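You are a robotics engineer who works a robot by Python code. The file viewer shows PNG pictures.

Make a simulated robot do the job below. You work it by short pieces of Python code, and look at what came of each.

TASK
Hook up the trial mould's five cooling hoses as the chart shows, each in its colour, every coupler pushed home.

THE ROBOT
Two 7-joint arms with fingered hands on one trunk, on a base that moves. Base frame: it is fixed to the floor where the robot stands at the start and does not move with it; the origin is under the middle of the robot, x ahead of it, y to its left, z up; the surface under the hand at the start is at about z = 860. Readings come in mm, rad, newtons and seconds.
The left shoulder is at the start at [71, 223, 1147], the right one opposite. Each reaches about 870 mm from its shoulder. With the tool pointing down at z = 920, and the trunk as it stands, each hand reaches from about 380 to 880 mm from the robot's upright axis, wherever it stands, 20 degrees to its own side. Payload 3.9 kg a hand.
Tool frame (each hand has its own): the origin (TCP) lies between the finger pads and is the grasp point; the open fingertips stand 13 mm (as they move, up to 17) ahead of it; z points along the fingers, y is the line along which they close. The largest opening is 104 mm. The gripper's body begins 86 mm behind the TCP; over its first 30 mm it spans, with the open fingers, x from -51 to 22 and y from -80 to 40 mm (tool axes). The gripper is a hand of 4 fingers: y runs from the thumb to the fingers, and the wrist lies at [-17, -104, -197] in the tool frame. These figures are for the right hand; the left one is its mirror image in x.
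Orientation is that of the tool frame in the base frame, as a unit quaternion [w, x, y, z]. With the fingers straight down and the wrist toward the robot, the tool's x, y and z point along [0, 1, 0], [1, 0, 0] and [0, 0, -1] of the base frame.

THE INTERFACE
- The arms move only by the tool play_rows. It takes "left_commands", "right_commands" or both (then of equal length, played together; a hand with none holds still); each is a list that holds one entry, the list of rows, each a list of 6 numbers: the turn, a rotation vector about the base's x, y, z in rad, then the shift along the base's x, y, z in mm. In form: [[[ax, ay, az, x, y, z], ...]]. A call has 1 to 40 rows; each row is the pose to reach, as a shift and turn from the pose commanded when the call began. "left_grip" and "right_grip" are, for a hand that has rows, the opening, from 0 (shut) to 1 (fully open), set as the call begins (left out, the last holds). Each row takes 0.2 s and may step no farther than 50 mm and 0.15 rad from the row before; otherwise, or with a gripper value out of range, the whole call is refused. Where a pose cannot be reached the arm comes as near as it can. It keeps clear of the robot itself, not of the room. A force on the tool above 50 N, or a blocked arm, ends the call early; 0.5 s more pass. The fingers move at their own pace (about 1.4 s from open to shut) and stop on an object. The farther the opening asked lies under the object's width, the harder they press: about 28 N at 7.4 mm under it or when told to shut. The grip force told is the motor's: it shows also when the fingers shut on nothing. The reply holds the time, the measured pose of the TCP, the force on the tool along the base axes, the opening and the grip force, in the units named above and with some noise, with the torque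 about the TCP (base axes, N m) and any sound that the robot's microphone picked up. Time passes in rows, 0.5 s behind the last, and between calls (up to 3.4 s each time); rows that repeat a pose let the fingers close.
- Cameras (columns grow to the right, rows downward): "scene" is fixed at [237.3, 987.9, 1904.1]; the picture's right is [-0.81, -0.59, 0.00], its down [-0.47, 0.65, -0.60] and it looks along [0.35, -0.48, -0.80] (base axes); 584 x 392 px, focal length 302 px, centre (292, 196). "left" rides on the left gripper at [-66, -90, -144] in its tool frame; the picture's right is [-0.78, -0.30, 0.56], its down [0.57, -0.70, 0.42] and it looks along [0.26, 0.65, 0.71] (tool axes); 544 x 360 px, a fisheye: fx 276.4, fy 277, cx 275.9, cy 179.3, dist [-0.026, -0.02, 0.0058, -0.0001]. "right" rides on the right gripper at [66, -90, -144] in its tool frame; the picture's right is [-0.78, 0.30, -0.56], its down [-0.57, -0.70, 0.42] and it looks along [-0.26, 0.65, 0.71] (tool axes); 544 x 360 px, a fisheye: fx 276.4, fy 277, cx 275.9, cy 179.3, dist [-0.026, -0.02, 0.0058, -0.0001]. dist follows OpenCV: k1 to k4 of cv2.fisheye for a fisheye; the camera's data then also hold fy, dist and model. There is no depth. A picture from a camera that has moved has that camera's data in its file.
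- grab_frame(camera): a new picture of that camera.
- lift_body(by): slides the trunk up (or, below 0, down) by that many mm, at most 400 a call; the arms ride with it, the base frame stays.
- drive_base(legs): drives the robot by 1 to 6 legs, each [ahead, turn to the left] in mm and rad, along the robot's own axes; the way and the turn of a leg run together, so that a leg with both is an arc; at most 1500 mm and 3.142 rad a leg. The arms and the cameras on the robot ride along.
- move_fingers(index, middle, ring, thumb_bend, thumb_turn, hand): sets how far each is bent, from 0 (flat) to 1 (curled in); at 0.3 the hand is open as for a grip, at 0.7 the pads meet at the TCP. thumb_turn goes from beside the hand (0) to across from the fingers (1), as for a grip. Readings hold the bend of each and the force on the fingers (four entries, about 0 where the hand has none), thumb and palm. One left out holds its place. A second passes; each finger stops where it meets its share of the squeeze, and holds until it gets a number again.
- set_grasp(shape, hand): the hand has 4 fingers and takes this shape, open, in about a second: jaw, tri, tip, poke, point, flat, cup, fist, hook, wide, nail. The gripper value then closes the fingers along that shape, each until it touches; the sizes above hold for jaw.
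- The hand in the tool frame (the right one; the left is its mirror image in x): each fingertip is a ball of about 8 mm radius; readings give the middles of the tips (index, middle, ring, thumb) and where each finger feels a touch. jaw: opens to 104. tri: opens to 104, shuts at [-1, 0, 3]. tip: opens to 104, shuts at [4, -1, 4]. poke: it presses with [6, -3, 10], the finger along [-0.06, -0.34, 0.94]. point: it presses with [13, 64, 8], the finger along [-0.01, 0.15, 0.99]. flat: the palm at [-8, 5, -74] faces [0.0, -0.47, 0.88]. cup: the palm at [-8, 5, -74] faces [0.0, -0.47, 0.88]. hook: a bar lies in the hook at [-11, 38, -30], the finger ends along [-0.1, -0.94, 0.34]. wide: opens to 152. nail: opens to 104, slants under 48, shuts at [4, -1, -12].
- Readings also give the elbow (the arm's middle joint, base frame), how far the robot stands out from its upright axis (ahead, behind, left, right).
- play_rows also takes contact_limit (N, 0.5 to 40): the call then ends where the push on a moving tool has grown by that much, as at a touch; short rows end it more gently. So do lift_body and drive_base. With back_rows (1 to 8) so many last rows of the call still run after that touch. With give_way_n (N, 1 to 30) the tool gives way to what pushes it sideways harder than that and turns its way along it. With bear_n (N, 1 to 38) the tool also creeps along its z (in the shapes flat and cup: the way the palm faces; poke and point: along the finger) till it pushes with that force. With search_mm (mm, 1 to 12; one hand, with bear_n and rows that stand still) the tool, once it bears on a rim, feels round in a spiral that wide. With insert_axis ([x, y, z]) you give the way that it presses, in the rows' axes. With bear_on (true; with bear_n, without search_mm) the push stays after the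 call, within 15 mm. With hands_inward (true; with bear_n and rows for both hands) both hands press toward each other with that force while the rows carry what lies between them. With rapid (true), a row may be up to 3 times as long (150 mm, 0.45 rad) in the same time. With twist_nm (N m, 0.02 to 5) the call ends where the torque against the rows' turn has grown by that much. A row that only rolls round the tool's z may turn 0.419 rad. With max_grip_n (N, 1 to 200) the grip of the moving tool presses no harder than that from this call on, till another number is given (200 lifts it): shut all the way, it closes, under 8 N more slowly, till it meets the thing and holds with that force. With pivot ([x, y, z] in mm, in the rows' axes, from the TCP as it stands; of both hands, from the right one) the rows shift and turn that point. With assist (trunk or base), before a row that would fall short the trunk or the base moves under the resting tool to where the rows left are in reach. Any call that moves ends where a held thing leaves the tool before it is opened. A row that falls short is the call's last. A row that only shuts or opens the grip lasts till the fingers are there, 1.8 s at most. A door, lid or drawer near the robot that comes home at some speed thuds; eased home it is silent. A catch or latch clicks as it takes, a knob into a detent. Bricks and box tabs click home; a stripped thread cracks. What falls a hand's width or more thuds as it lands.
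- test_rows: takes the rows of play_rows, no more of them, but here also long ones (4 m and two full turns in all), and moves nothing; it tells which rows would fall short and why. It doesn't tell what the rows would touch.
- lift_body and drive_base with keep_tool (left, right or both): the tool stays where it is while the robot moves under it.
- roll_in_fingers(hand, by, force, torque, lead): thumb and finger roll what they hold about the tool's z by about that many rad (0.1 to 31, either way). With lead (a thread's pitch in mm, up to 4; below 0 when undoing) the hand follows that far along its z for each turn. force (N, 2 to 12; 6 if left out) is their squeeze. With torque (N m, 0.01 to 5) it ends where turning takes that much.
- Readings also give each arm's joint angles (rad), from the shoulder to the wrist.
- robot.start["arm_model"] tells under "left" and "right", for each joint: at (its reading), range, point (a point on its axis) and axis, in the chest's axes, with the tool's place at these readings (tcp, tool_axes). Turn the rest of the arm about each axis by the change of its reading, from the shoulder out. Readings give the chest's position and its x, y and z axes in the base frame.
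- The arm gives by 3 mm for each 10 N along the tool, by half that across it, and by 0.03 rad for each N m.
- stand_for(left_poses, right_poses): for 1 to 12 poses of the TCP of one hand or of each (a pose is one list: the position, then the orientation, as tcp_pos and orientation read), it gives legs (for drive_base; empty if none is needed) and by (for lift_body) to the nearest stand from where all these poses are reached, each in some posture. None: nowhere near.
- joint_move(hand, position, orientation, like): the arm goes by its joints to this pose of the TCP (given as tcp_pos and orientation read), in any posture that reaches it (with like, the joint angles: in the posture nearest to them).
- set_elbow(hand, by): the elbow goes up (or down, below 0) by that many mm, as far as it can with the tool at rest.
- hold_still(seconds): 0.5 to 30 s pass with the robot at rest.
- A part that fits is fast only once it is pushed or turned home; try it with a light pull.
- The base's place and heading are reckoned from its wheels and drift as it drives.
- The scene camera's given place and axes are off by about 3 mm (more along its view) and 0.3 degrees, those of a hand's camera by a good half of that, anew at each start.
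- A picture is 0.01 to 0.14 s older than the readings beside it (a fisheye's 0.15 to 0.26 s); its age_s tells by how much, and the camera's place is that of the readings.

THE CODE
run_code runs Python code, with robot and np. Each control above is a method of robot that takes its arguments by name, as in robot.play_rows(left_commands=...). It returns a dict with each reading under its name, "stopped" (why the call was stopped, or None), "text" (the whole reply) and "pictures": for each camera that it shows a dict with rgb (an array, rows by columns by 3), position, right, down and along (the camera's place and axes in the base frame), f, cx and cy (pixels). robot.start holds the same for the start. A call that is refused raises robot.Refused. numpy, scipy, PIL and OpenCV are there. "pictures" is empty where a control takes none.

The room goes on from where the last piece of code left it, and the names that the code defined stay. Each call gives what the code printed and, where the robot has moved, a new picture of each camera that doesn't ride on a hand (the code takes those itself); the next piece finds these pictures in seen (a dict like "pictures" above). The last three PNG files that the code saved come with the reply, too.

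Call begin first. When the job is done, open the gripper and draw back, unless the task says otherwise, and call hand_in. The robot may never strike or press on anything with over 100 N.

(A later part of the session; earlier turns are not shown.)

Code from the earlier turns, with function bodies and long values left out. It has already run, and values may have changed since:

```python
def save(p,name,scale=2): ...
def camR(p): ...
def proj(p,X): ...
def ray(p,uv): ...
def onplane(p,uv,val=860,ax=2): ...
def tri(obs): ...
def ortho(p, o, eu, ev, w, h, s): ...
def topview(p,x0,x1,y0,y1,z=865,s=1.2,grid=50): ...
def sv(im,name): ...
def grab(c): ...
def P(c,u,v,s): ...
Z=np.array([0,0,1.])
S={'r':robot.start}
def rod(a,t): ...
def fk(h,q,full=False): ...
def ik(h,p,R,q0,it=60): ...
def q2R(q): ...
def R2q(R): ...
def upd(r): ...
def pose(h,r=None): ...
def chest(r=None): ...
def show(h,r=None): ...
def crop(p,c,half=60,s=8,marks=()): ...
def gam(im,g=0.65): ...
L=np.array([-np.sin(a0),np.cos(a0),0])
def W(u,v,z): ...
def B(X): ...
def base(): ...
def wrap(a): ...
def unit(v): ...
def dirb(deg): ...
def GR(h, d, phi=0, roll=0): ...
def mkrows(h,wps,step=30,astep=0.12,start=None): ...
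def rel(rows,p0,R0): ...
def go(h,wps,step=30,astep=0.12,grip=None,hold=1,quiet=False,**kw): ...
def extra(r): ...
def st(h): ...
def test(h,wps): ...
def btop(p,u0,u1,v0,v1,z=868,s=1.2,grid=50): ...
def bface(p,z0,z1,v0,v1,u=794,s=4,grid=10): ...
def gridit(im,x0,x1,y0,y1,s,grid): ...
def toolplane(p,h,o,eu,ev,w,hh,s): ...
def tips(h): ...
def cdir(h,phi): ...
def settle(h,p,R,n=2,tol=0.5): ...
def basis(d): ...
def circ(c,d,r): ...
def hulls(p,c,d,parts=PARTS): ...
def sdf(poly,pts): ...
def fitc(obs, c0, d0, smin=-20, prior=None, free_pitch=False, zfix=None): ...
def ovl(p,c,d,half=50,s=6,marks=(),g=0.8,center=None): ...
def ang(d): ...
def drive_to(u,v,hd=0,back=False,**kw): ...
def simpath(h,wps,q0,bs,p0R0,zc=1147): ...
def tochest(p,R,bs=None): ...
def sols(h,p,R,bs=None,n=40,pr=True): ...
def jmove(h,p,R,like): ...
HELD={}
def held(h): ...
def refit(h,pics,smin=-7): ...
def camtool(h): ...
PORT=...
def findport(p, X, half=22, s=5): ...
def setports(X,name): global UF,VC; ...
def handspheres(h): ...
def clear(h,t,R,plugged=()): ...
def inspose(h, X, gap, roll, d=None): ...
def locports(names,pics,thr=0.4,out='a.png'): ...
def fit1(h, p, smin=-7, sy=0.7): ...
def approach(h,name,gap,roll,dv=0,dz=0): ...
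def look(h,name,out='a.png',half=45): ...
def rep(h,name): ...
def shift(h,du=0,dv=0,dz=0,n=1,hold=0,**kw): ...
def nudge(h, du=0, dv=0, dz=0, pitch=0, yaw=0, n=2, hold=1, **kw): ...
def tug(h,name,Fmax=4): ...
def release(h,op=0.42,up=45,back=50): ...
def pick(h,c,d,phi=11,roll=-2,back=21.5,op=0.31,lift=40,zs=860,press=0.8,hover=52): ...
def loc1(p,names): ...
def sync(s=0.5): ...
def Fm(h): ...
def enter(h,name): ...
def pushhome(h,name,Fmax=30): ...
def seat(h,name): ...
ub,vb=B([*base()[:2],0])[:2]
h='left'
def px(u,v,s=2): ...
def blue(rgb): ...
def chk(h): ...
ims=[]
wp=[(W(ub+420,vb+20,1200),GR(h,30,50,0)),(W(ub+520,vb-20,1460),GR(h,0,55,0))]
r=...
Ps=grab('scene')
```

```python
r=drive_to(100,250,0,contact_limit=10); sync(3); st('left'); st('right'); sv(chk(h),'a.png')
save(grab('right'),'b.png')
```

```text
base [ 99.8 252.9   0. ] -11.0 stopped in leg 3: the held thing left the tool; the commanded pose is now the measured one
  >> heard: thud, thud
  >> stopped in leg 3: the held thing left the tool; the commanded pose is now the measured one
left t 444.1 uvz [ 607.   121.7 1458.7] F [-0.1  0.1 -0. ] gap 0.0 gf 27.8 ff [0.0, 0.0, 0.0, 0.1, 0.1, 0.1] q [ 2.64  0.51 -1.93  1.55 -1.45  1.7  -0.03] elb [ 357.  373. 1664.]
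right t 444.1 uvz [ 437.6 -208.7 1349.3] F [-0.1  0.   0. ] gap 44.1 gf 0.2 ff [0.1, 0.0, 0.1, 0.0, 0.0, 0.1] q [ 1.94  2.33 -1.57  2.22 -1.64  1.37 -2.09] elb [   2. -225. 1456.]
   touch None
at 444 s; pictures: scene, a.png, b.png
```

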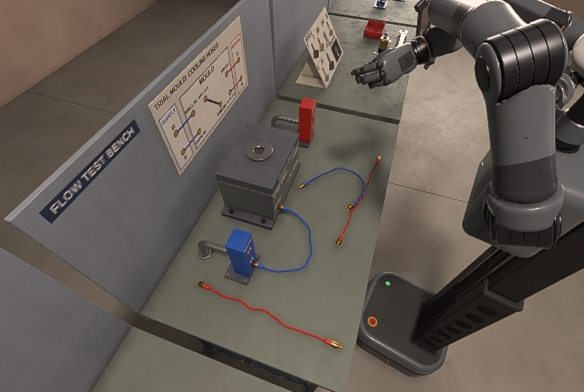

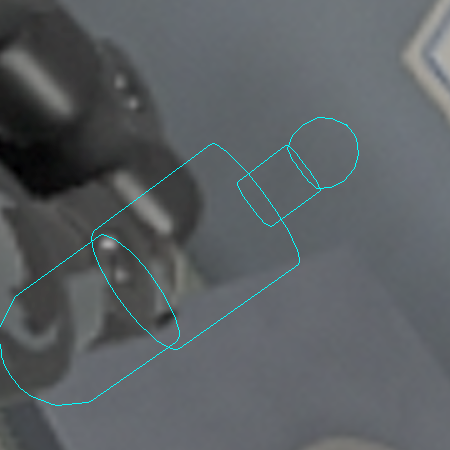

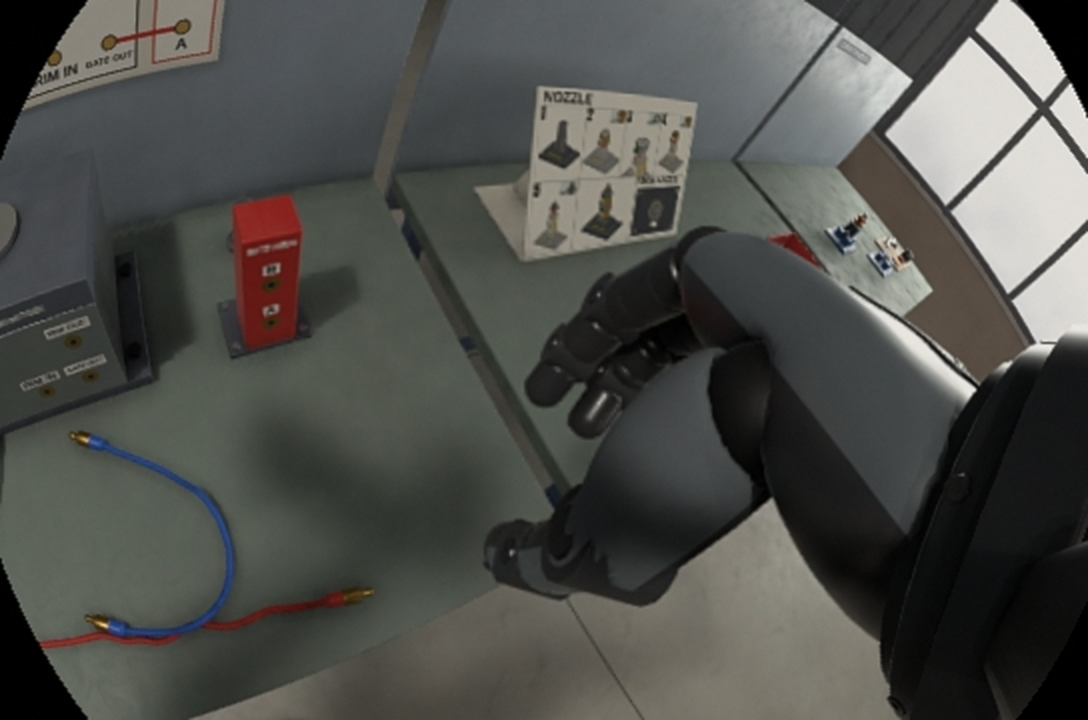

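```python
r=go('left',[(W(560,400,1300),GR('left',-30,15,0))],grip=0.31)
r=upd(robot.lift_body(by=-110)); 
r=go('left',[(W(600,380,1100),GR('left',-70,15,0))]); sync()
pl=grab('left'); Ps=grab('scene'); sv(btop(Ps,380,900,-420,760,868,1.2),'a.png'); sv(btop(pl,380,900,-420,760,868,1.2),'b.png'); save(pl,'c.png'); print(base(),S['r']['chest position'])
```

```text
left t 449.3 uvz [ 560.4  400.1 1299.8] F [ 1.2 -0.3  0. ] gap 31.0 gf 0.0 ff [0.1, 0.0, 0.0, 0.1, 0.1, 0.0] q [ 2.51  1.57 -2.17  2.33 -1.66  1.61 -0.78] elb [ 345.  657. 1573.]
left t 452.8 uvz [ 599.7  380.9 1097.6] F [0.6 0.  0.2] gap 31.0 gf 0.0 ff [0.0, 0.0, 0.1, 0.0, 0.0, 0.0] q [ 2.24  1.75 -2.23  2.36 -2.02  1.03 -1.37] elb [ 334.  690. 1412.]
[ 20.1  271.1    0.11] [23.9, 270.0, 1273.3]
at 453 s; pictures: scene, a.png, b.png, c.png
```

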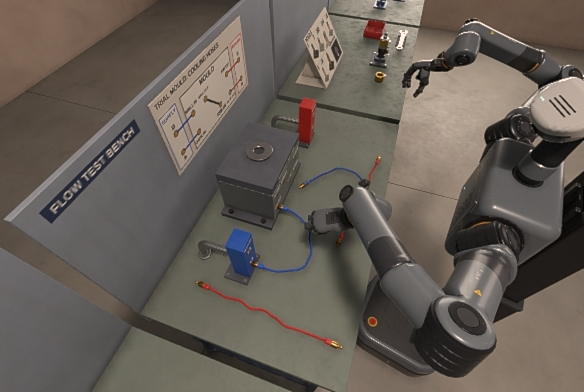

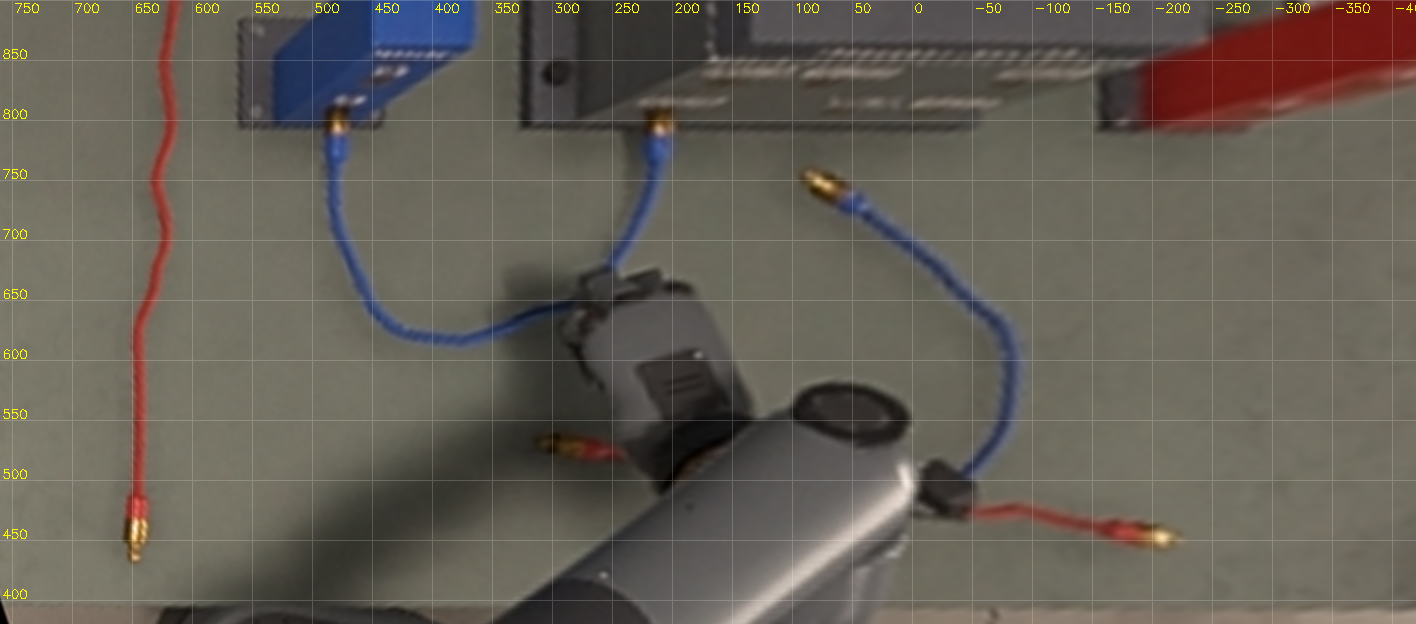

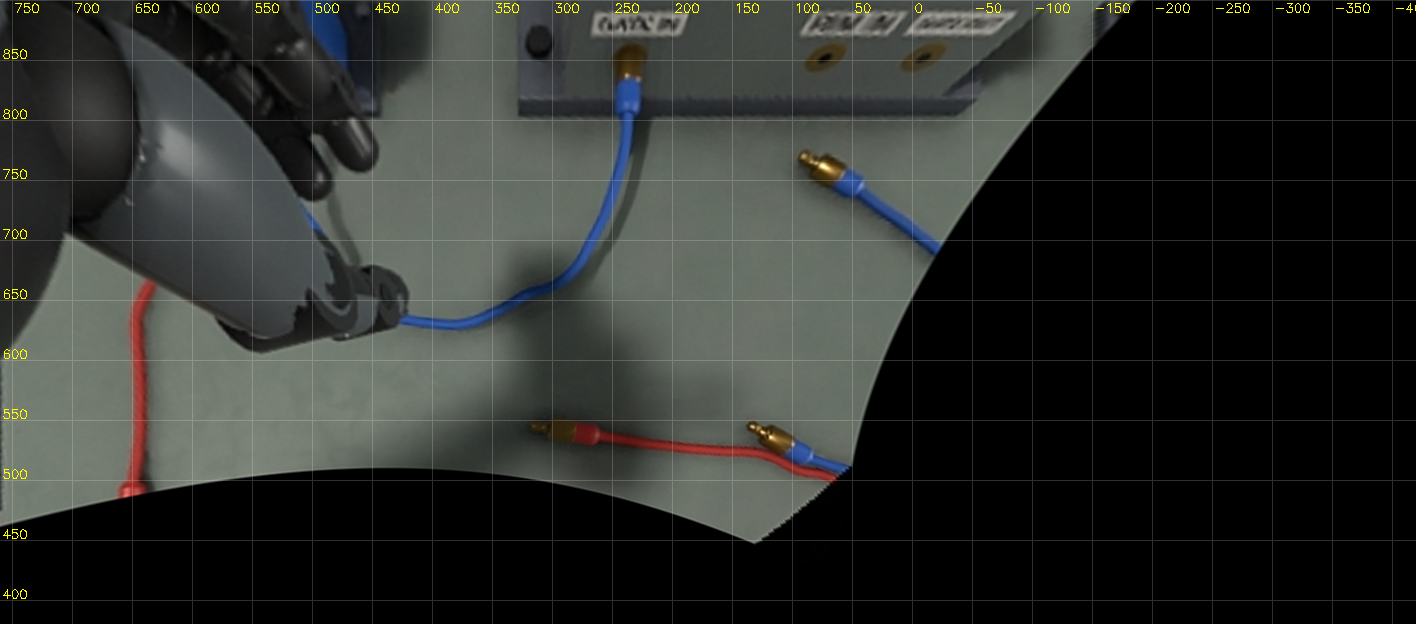

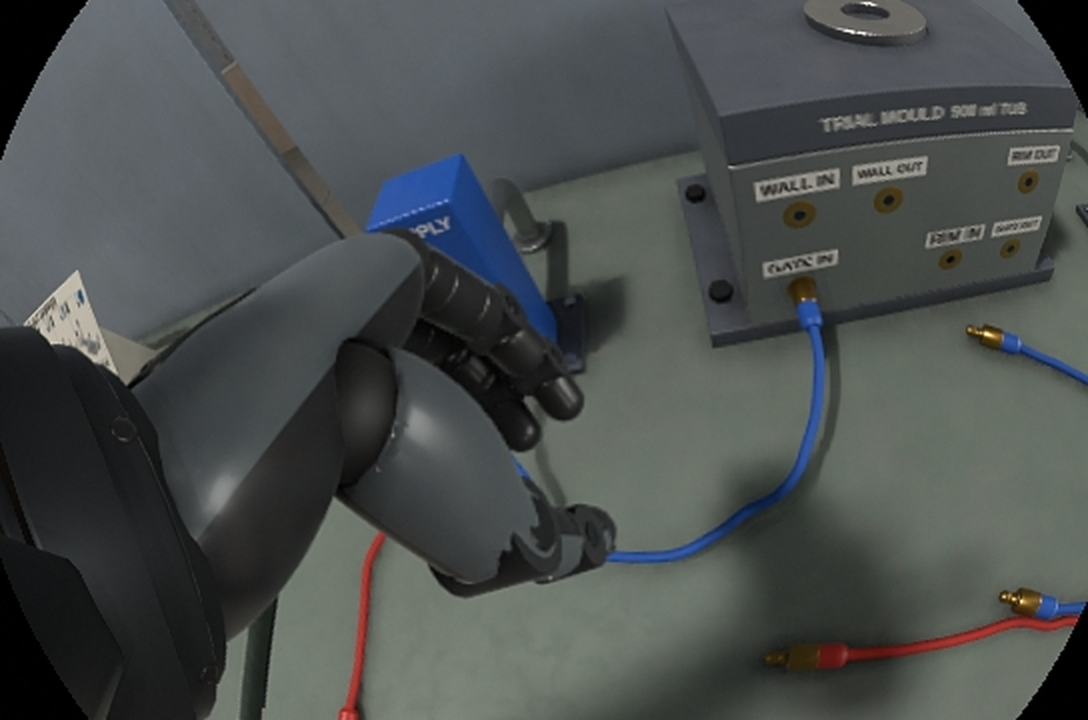

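```python
setports(W(810,243,921.5),'GI')
o,im=loc1(pl,['WI','WO','RI','GO','RO']); sv(im,'b.png')
setports(o['WO'],'WO')
c,d,e=fitc([pl],W(762,80,870),dirb(62),-20,zfix=870.5); print(B(c),ang(d),e)
for ro in [-1,-4,-8]: print(ro,clear('right',c-21.5*d+4*Z,GR('right',d,11,ro)))
h='right'
r=go('left',[(W(560,560,1150),GR('left',-70,15,0))])
wp=[(W(600,-60,1150),GR(h,60,11,0)),(W(700,50,960),GR(h,62,11,-3))]
if 'every row' in test(h,wp+[(c-21.5*d+4*Z,None)])['text']:
    r=go(h,wp,grip=0.29,hold=2); sync(); pr=grab(h); save(pr,'c.png')
    c,d,e=fitc([pr],c,d,-20,zfix=870.5); print(B(c),ang(d),e); sv(btop(pr,680,840,-20,180,870,5,10),'a.png')
```

```text
WI [806.5 248.4 996.5] 0.72
WO [806.7 178.1 996.5] 0.64
RI [807.1 107.6 921.5] 0.46
GO [807.1  37.5 921.5] 0.5
RO [807.2  37.3 996.5] 0.57
[761.964  82.267 870.5  ] (58.2, 0.0) 0.10313534856373943
-1 {'index': (9, 'mould'), 'mid': (18, 'mould')}
-4 {'index': (10, 'mould'), 'mid': (19, 'mould')}
-8 {'index': (13, 'mould'), 'mid': (21, 'mould')}
left t 455.8 uvz [ 561.7  559.5 1151. ] F [0.  0.7 0.1] gap 31.0 gf 0.0 ff [0.1, 0.1, 0.0, 0.0, 0.0, 0.0] q [ 1.56  2.56 -1.61  2.34 -1.54  0.85 -2.35] elb [ 120.  705. 1364.]
every row is in reach
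right fingertips at the last pose, as now bent (base frame): [[729.0, 289.0, 873.0], [725.0, 269.0, 871.0], [682.0, 248.0, 921.0], [668.0, 291.0, 869.0]]
right t 460.0 uvz [700.9  52.5 961.4] F [ 0.3  0.3 -0.2] gap 29.9 gf 0.0 ff [0.1, 0.0, 0.0, 0.0, 0.0, 0.0] q [ 1.57  0.89 -1.75  1.62 -2.23  0.9  -1.36] elb [ 376. -158. 1326.]
[760.481  81.506 870.5  ] (60.1, 0.0) 0.10979938188340946
at 460 s; pictures: scene, b.png, c.png, a.png
```

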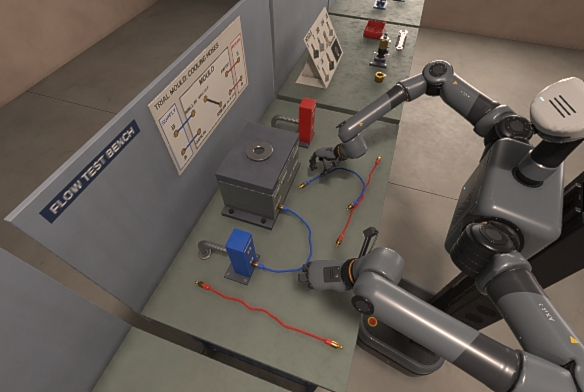

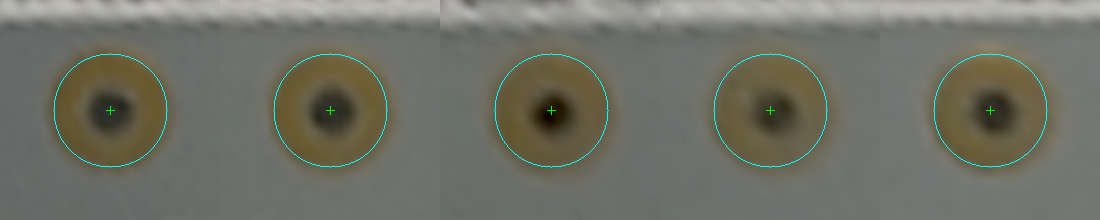

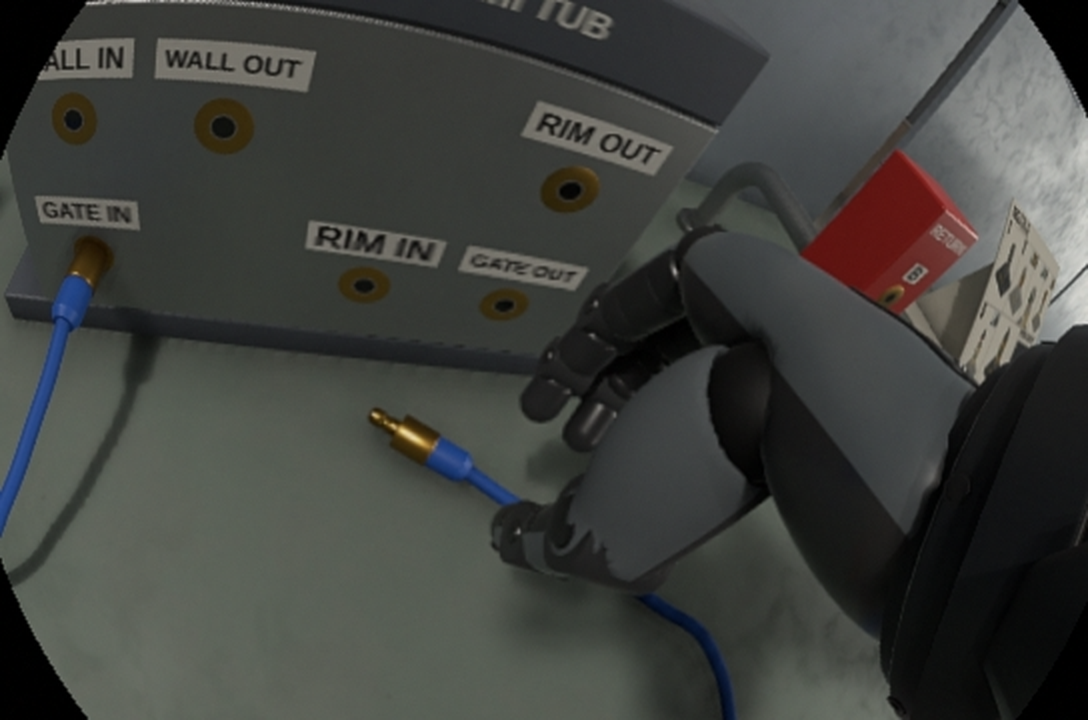

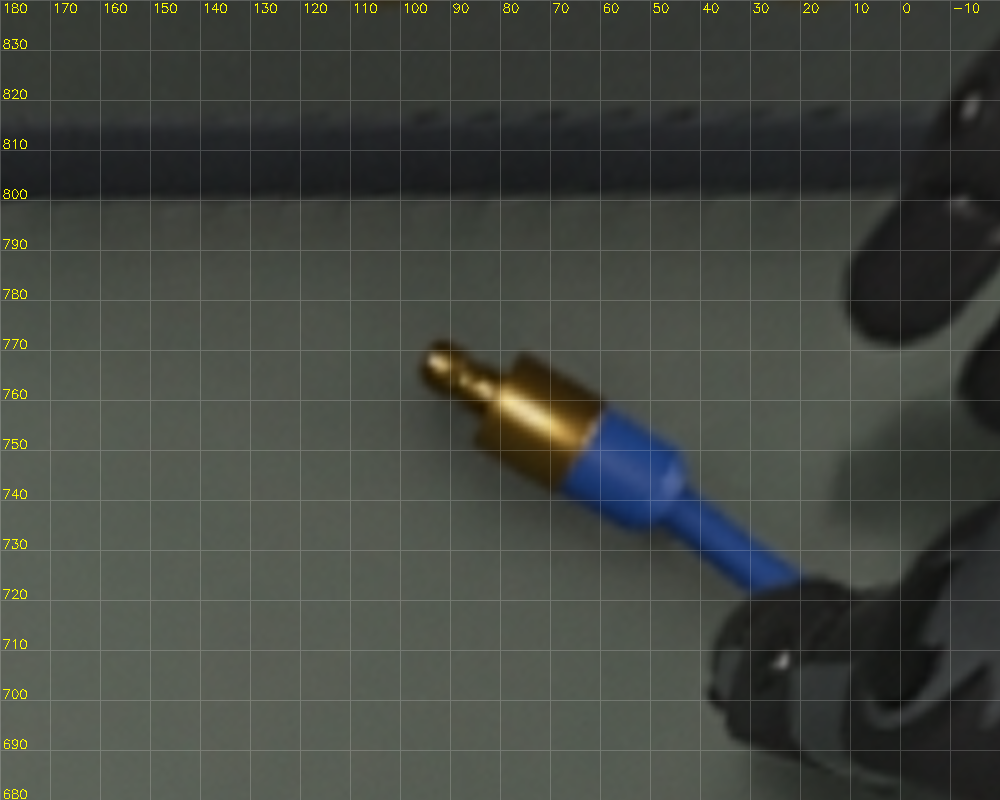

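```python
pick('right',c,d,roll=-3,op=0.29,hover=45)
```

```text
fit [760.56  80.09 870.5 ] (59.3, 0.0) 0.11
!! stopped in row 7 (right hand): the force on the tool changed by as much as was asked; the commanded pose now lies on the row's line, as far along as the tool got err 5.2 0.4 left rows 0
  >> stopped in row 7 (right hand): the force on the tool changed by as much as was asked; the commanded pose now lies on the row's line, as far along as the tool got
[[774.8, 58.2, 873.7], [765.2, 40.8, 869.7], [729.5, 74.0, 871.2]] [ 0.4 -0.2  5.2]
right t 470.5 uvz [750.5  61.6 874.4] F [ 0.1 -0.1  2.5] gap 10.8 gf 27.7 ff [13.1, 12.1, 0.0, 0.1, 24.4, 0.0] q [ 1.41  0.61 -1.75  1.22 -2.28  0.8  -1.37] elb [ 411. -106. 1258.]
[[7.9, 8.1, 3.1], [-10.8, 7.9, 3.8], None, [-0.2, -9.3, 3.7]]
held (array([19.42 ,  1.829,  7.792]), array([0.982, 0.015, 0.189])) 0.106
right t 472.0 uvz [750.2  62.  912. ] F [ 0.3 -0.4 -0.4] gap 10.8 gf 19.5 ff [10.1, 7.8, 0.1, 0.1, 17.3, 0.0] q [ 1.47  0.68 -1.73  1.3  -2.23  0.85 -1.4 ] elb [ 406. -116. 1281.]
[[7.5, 8.8, 4.6], [-10.5, 8.4, 4.1], None, [1.3, -10.4, 4.0]]
held (array([21.432,  0.772,  9.097]), array([0.983, 0.025, 0.184])) 0.103 world [762.599  81.121 907.138] (58.2, 0.3)
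at 472 s; pictures: scene, a.png
```

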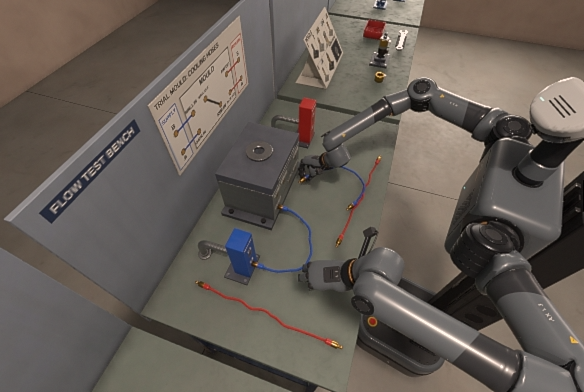

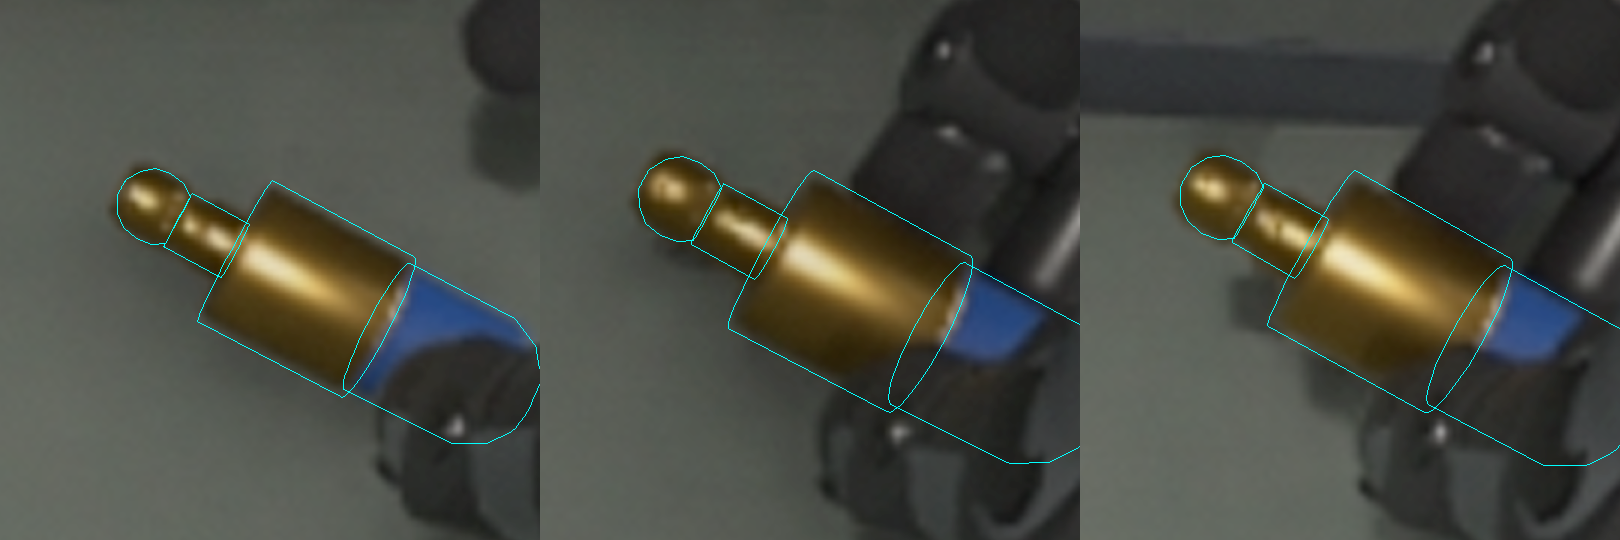

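```python
r=go(h,[(W(700,80,950),GR(h,65,11,0)),(W(670,260,975),GR(h,70,11,0))],step=12,hold=2); print(r.get('right_touch'))
r=drive_to(*B([*base()[:2],0])[:2],35,keep_tool='right'); st(h); st('left')
Ps=grab('scene'); sv(btop(Ps,380,900,-420,760,868,1.2),'a.png'); sv(chk(h),'b.png')
```

```text
right t 477.2 uvz [669.5 258.5 975.4] F [ 0.2  0.5 -0.2] gap 10.8 gf 19.0 ff [10.0, 7.8, 0.0, 0.0, 17.1, 0.0] q [ 1.62  0.45 -1.62  1.48 -2.15  1.1  -1.31] elb [ 431.  -43. 1312.]
[[7.5, 9.2, 5.6], [-10.8, 8.1, 4.0], None, [1.0, -10.0, 3.4]]
base [105.  253.6   0. ] 34.1 None
right t 484.8 uvz [671.7 247.8 975.3] F [-0.4  0.4 -0.7] gap 10.9 gf 19.6 ff [9.8, 8.1, 0.0, 0.0, 17.0, 0.1] q [ 1.58  1.63 -1.91  2.21 -2.3   1.17 -0.95] elb [ 527.  -46. 1362.]
left t 484.8 uvz [ 211.2  791.3 1149.8] F [-0.8  0.2  0. ] gap 31.1 gf 0.0 ff [0.0, 0.0, 0.0, 0.0, 0.0, 0.1] q [ 1.57  2.56 -1.62  2.35 -1.55  0.86 -2.34] elb [-205.  585. 1362.]
   touch [[7.8, 8.8, 4.9], [-11.0, 8.0, 4.2], None, [1.5, -11.1, 3.9]]
at 485 s; pictures: scene, a.png, b.png
```

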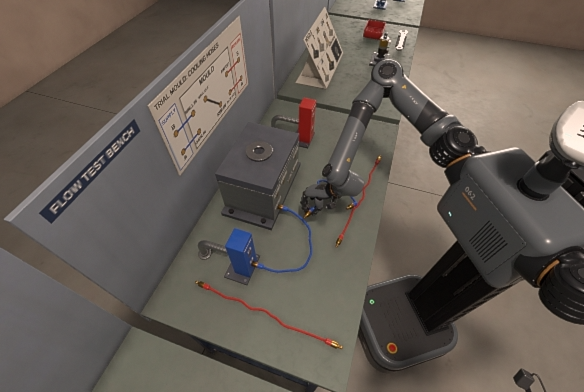

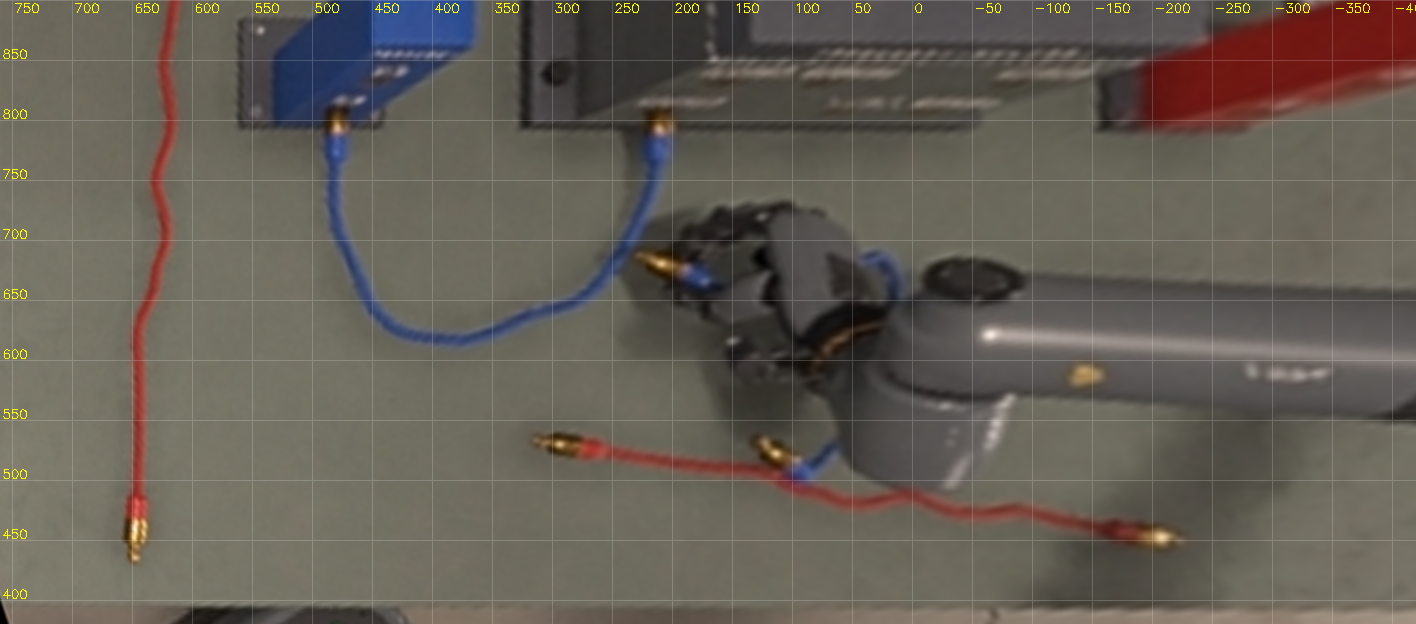

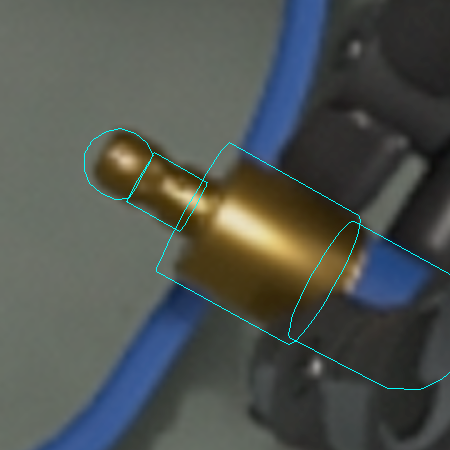

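```python
r=go(h,[(W(670,420,985),GR(h,70,11,0)),(W(690,570,990),GR(h,65,11,5))],step=12,hold=2); print(r.get('right_touch')); sync()
pr=grab(h); setports(W(812,490,921.5),'SA'); o,im=loc1(pr,['SB']); sv(im,'b.png')
Ps=grab('scene'); sv(btop(Ps,380,900,-420,760,868,1.2),'a.png'); save(pr,'c.png')
```

```text
right t 491.0 uvz [688.5 569.4 990.4] F [ 0.1 -0.4 -0.8] gap 10.9 gf 19.6 ff [10.1, 7.1, 0.1, 0.1, 16.6, 0.1] q [ 1.57  0.59 -1.62  1.18 -1.96  1.36 -1.05] elb [ 564.  238. 1308.]
[[7.9, 8.5, 5.2], [-11.0, 6.4, 3.6], None, [0.9, -10.2, 3.9]]
SB [809.  486.3 996.5] 0.51
at 492 s; pictures: scene, b.png, a.png, c.png
```

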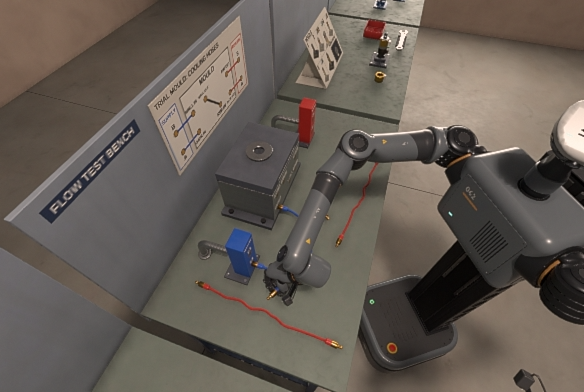

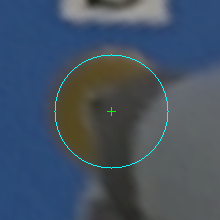

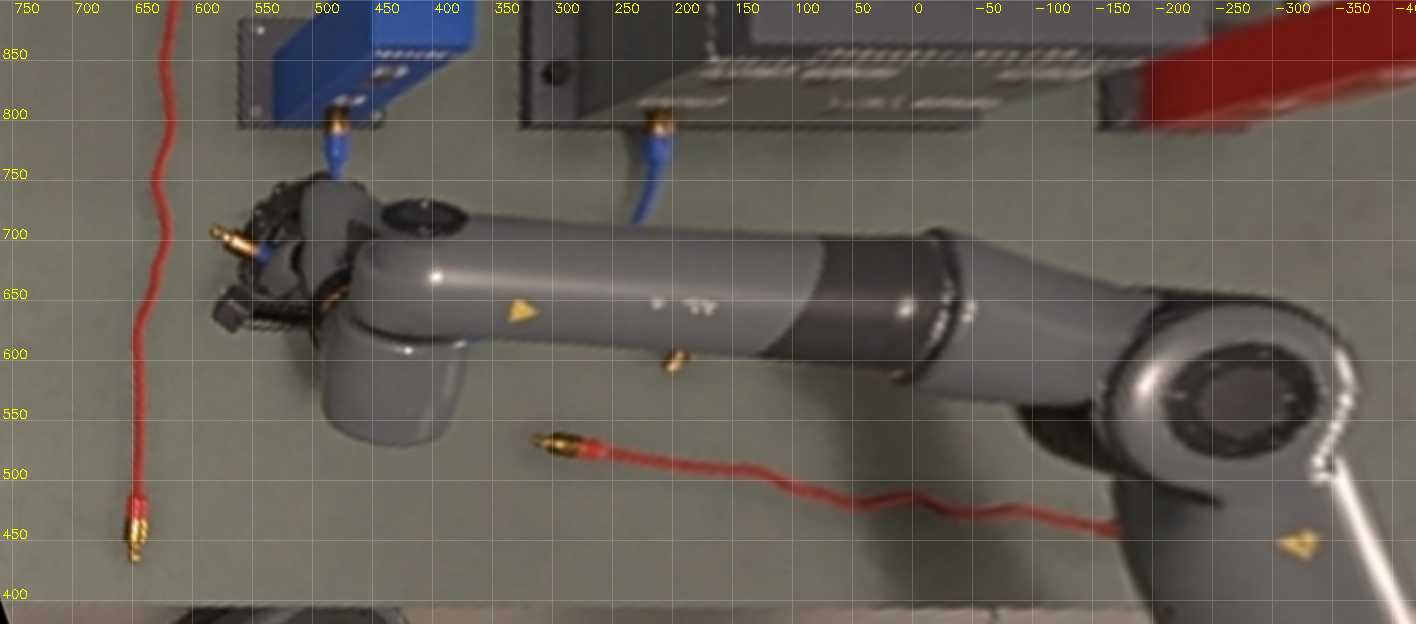

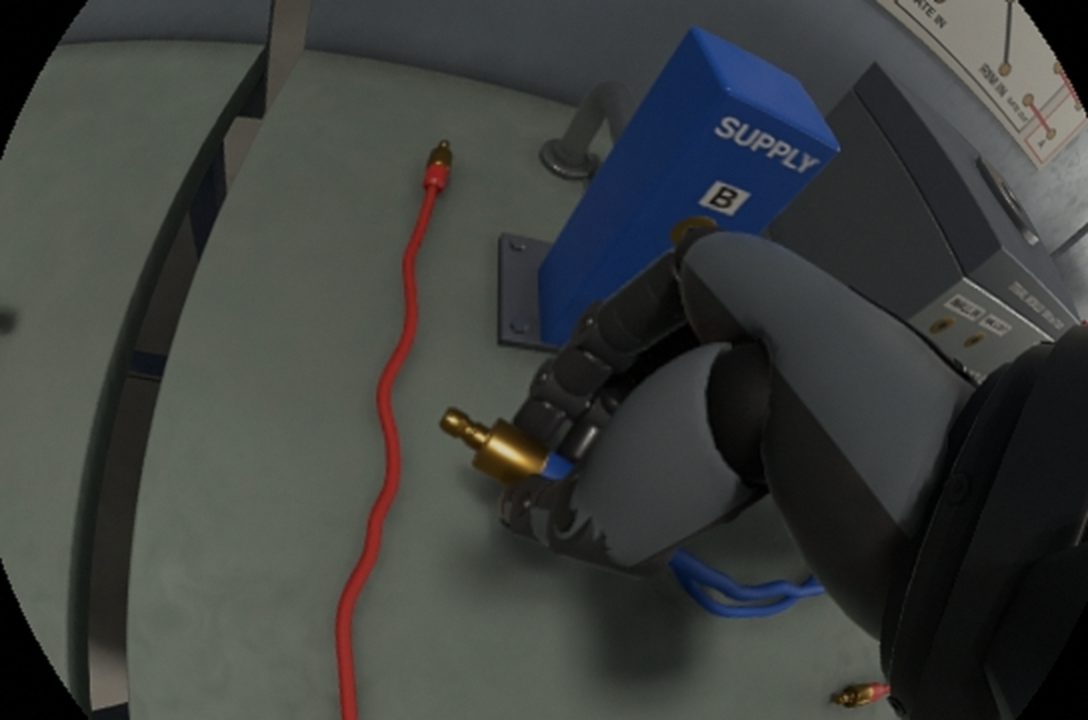

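```python
setports(W(809,486.5,996.5),'SB')
t,R=inspose(h,PORT['SB'],95,28)
wp=[(W(680,510,995),GR(h,35,11,15)),(t,R)]
print(clear(h,*inspose(h,PORT['SB'],-2,28),plugged=['SA']))
if 'every row' in test(h,wp+[inspose(h,PORT['SB'],-12,28)])['text']:
    r=go(h,wp,step=12,astep=0.07,hold=2); sync(); print(S['r'].get('right_touch'))
    pr=grab(h); o,im=loc1(pr,['SB']); new,c,d=fit1(h,pr); sv(ovl(pr,c,d,45,6),'a.png'); sv(im,'b.png'); save(pr,'c.png')
```

```text
{'index': (2, 'sup'), 'mid': (20, 'sup'), 'thumb': (10, 'sup')}
every row is in reach
right fingertips at the last pose, as now bent (base frame): [[629.0, 693.0, 994.0], [611.0, 689.0, 992.0], [586.0, 664.0, 1054.0], [614.0, 714.0, 1007.0]]
right t 495.6 uvz [ 691.8  484.9 1002.1] F [-0.1  0.  -0.6] gap 10.9 gf 20.0 ff [10.0, 7.4, 0.0, 0.1, 16.3, 0.0] q [ 1.42  0.85 -1.45  1.32 -1.68  1.49 -0.14] elb [ 590.  155. 1294.]
[[7.7, 9.0, 4.5], [-10.2, 6.6, 4.2], None, [1.0, -9.5, 4.0]]
SB [808.7 484.5 996.5] 0.54
held (array([19.864,  0.904,  8.716]), array([0.984, 0.053, 0.167])) 0.127 world [713.083 486.768 997.409] (-1.8, -0.1)
at 496 s; pictures: scene, a.png, b.png, c.png
```

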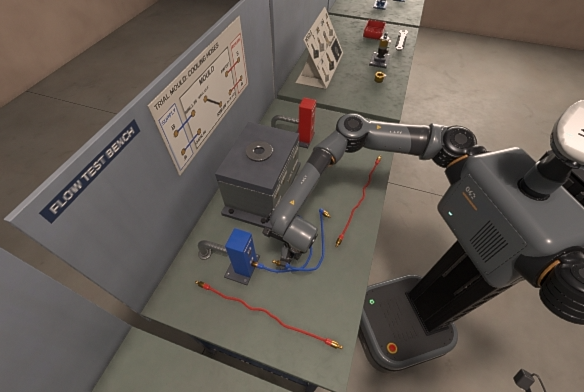

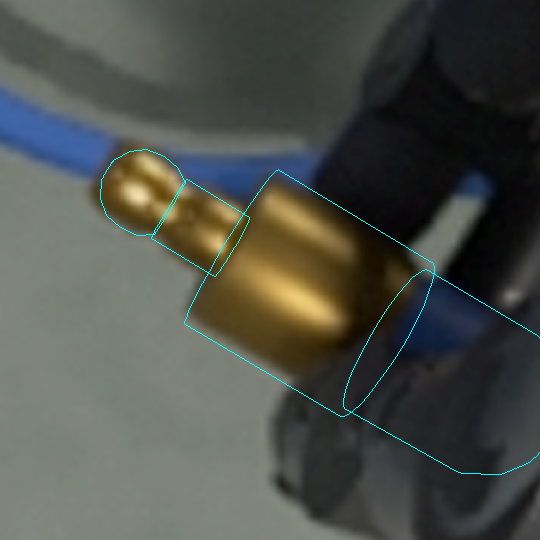

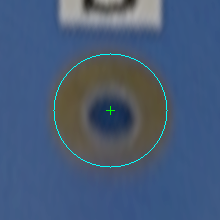

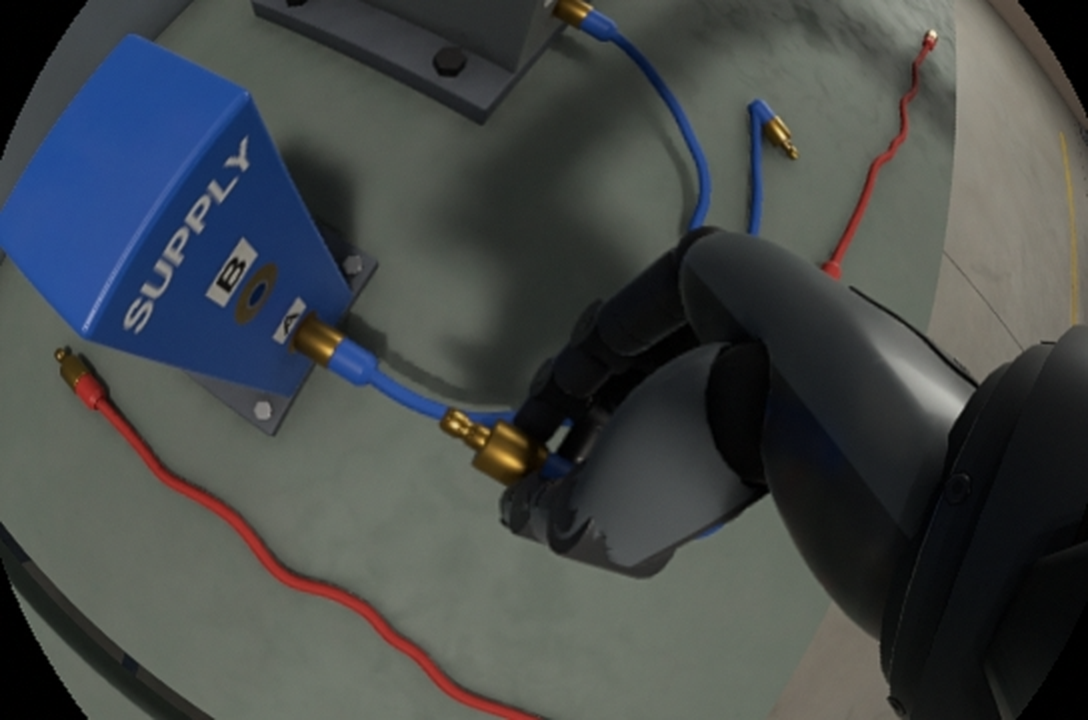

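```python
HELD[h]=new; setports(W(808.7,484.5,996.5),'SB'); YAW=-1.3
def approach(h,name,gap,roll,dv=0,dz=0):
    t,R=inspose(h,PORT[name]+dv*L+dz*Z,gap,roll,dirb(YAW)); r=go(h,(t,R),step=5,astep=0.06,hold=2,quiet=True,contact_limit=6)
    if r['stopped']: return False
    sync(); st(h); p=grab(h); new,c,d=fit1(h,p); HELD[h]=new; print('shoulder-port',B(c-PORT[name]).round(1),ang(d)); sv(ovl(p,c,d,45,6,[PORT[name]]),'b.png'); return True
def pushhome(h,name,Fmax=30):
    for i in range(14):
        y,pt=ang(held(h)[1]); y-=YAW; F=Fm(h)
        r=nudge(h,2.5 if abs(pt)<2 else 0.5,np.clip(F[1]*0.15,-0.5,0.5),np.clip((F[2]+0.5)*0.15,-0.5,0.5),float(np.clip(-pt+0.4,-3,3.5)),float(np.clip(-y*0.6,-1,1)),n=2,hold=2); rep(h,name)
        if 'snap' in r['text']: return True
        if r['stopped'] or Fm(h)[0]<-Fmax or B(held(h)[0]-PORT[name])[0]>3: return False
def plug(h,name,roll):
    if not approach(h,name,32,roll): return False
    if not enter(h,name): print('not in'); return False
    ok=pushhome(h,name); print('snap',ok); return ok
ok=plug(h,'SB',28)
```

```text
right t 500.0 uvz [ 754.6  484.  1001.4] F [-0.1  0.2 -0.2] gap 10.6 gf 19.9 ff [9.8, 7.1, 0.1, 0.0, 16.0, 0.0] q [ 1.42  0.8  -1.45  1.07 -1.67  1.47 -0.34] elb [ 588.  169. 1287.]
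held (array([21.476,  2.744,  8.101]), array([0.971, 0.063, 0.231])) 0.37 world [777.204 484.028 996.712] (-0.5, -3.8)
shoulder-port [-31.5  -0.5   0.2] (-0.5, -3.8)
nose error [-20.5  -0.6  -0.5]
stop: None
  shoulder-port [-29.4  -0.5   0.2] (-0.4, -3.7) F [ 0.1  0.3 -0.1] T [0.01 0.01 0.04] gap 10.6 gf 19.4 [9.9, 7.1, 0.0, 0.0, 16.0, 0.0] [[7.7, 8.9, 4.5], [-11.3, 6.2, 4.2], None, [0.9, -10.1, 4.7]]
stop: stopped in row 19 (right hand): the force on the tool changed by as much as was asked; the commanded pose now lies on the row's line, as far along as the tool got
  shoulder-port [-13.9   0.1  -0.2] (-0.4, -3.7) F [-0.6 -0.5 -0.2] T [-0.01 -0.04  0.  ] gap 10.1 gf 26.5 [12.4, 9.3, 0.0, 0.0, 20.7, 0.0] [[8.2, 8.5, 5.6], [-10.9, 7.1, 4.4], None, [1.5, -9.7, 3.4]]
  >> stopped in row 19 (right hand): the force on the tool changed by as much as was asked; the commanded pose now lies on the row's line, as far along as the tool got
stop: stopped in row 10 (right hand): it sank and bears again, or is held from two sides; the commanded pose is now the measured one
  shoulder-port [-2.9 -2.  -0.5] (0.1, -4.1) F [-5.1 -0.5 -0.1] T [-0.04 -0.08 -0.02] gap 10.0 gf 28.2 [14.0, 9.4, 0.0, 0.1, 24.3, 0.0] [[7.9, 9.0, 5.4], [-11.3, 6.3, 4.3], None, [1.5, -9.9, 3.7]]
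  >> the right tool went since the first touch: [9.7, 1.3, -1.1]
  >> stopped in row 10 (right hand): it sank and bears again, or is held from two sides; the commanded pose is now the measured one
stop: None
  shoulder-port [-4.7 -1.7 -0. ] (-0.7, -0.8) F [-3.8  0.4  0.6] T [0.02 0.   0.04] gap 9.9 gf 28.2 [13.1, 9.7, 0.0, 0.1, 24.8, 0.0] [[7.7, 9.0, 4.7], [-10.7, 5.5, 3.6], None, [0.7, -10.1, 3.9]]
stop: None
  shoulder-port [-4.4 -1.7  0.2] (-1.0, 0.3) F [-7.9 -1.1  0.1] T [0.   0.01 0.03] gap 9.9 gf 28.3 [13.5, 10.2, 0.0, 0.0, 24.9, 0.0] [[8.0, 8.4, 5.0], [-10.3, 6.4, 3.6], None, [0.7, -10.4, 4.5]]
stop: None
  shoulder-port [-3.6 -1.2 -0.2] (-1.0, 0.2) F [-10.9  -2.5   1.2] T [-0.01  0.03  0.01] gap 9.9 gf 28.5 [14.3, 10.7, 0.0, 0.0, 25.3, 0.0] [[7.9, 8.6, 4.3], [-11.1, 5.6, 3.7], None, [1.4, -8.9, 4.1]]
stop: None
  shoulder-port [-3.  -0.9  1.2] (-1.4, 0.4) F [-15.1  -2.2   0.7] T [-0.02  0.04  0.03] gap 9.9 gf 27.9 [14.2, 11.6, 0.0, 0.0, 25.7, 0.0] [[7.3, 9.1, 4.8], [-11.5, 6.9, 3.6], None, [0.5, -9.0, 3.9]]
stop: None
  shoulder-port [-2.6 -0.8  1.3] (-1.4, 0.4) F [-16.9  -2.6   0.1] T [-0.02  0.07  0.02] gap 9.8 gf 28.1 [14.5, 11.4, 0.1, 0.0, 25.8, 0.0] [[8.1, 9.4, 5.0], [-10.9, 7.0, 4.2], None, [0.8, -9.9, 4.1]]
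stop: None
  shoulder-port [ 2.6 -2.8 -0.9] (-1.4, 0.4) F [-15.2  -2.6   0.5] T [-0.03  0.08 -0.02] gap 9.4 gf 27.5 [14.0, 14.3, 0.0, 0.0, 26.7, 0.0] [[8.1, 9.5, 4.8], [-10.3, 6.6, 3.7], None, [-1.1, -9.0, 3.8]]
  >> heard: snap
snap True
at 516 s; pictures: scene, b.png
```

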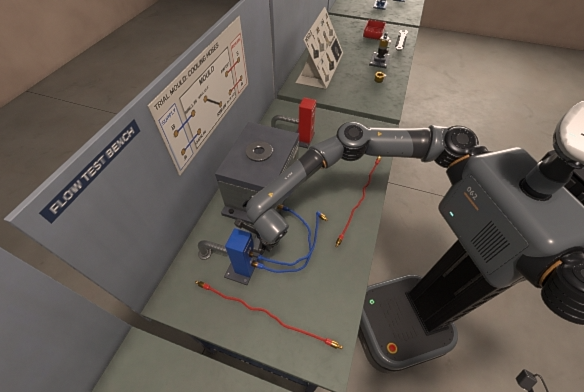

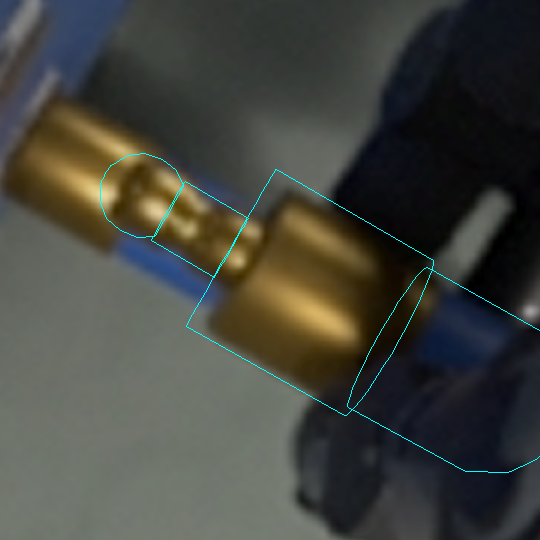

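```python
def approach(h,name,gap,roll,dv=0,dz=0):
    t,R=inspose(h,PORT[name]+dv*L+dz*Z,gap,roll,dirb(YAW)); r=go(h,(t,R),step=5,astep=0.06,hold=2,quiet=True,contact_limit=6)
    if r['stopped']: return False
    sync(); st(h); p=grab(h); new,c,d=fit1(h,p)
    if np.linalg.norm(new[0]-HELD[h][0])<2.5 and np.linalg.norm(new[1]-HELD[h][1])<0.04: HELD[h]=new
    else: print('fit rejected')
    c,d=held(h); print('shoulder-port',B(c-PORT[name]).round(1),ang(d)); sv(ovl(p,c,d,45,6,[PORT[name]]),'b.png'); return True
if tug(h,'SB'): release(h,back=70)
seat(h,'SB')
```

```text
stop: None
  shoulder-port [ 1.6 -3.2  0.9] (-1.4, 0.3) F [-6.8 -1.2  1.5] T [-0.01  0.01  0.03] gap 9.4 gf 28.3 [13.2, 13.2, 0.0, 0.0, 26.3, 0.0] [[7.1, 8.9, 5.4], [-11.1, 7.4, 4.5], None, [-0.3, -8.5, 4.4]]
stop: None
  shoulder-port [-0.1 -3.1 -0.1] (-1.5, -0.5) F [-0.1 -0.2  0.4] T [-0.01 -0.05  0.08] gap 9.3 gf 28.5 [12.6, 11.6, 0.0, 0.1, 24.8, 0.0] [[8.1, 8.2, 5.3], [-11.1, 7.4, 4.2], None, [1.1, -8.9, 4.0]]
stop: None
  shoulder-port [-0.5 -3.1 -0.3] (-1.5, -0.3) F [3.9 1.  2.4] T [-0.01 -0.08  0.1 ] gap 9.3 gf 28.0 [12.0, 10.5, 0.0, 0.0, 25.8, 0.0] [[8.8, 8.1, 5.0], [-11.2, 6.8, 4.2], None, [1.2, -9.3, 4.3]]
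right t 526.4 uvz [ 716.3  461.6 1039.5] F [-0.  -0.2 -0.1] gap 43.3 gf 0.2 ff [0.0, 0.1, 0.0, 0.0, 0.0, 0.1] q [ 1.46  0.94 -1.44  1.37 -1.69  1.53 -0.15] elb [ 588.  136. 1314.]
at 526 s; pictures: scene, a.png, b.png, c.png
```

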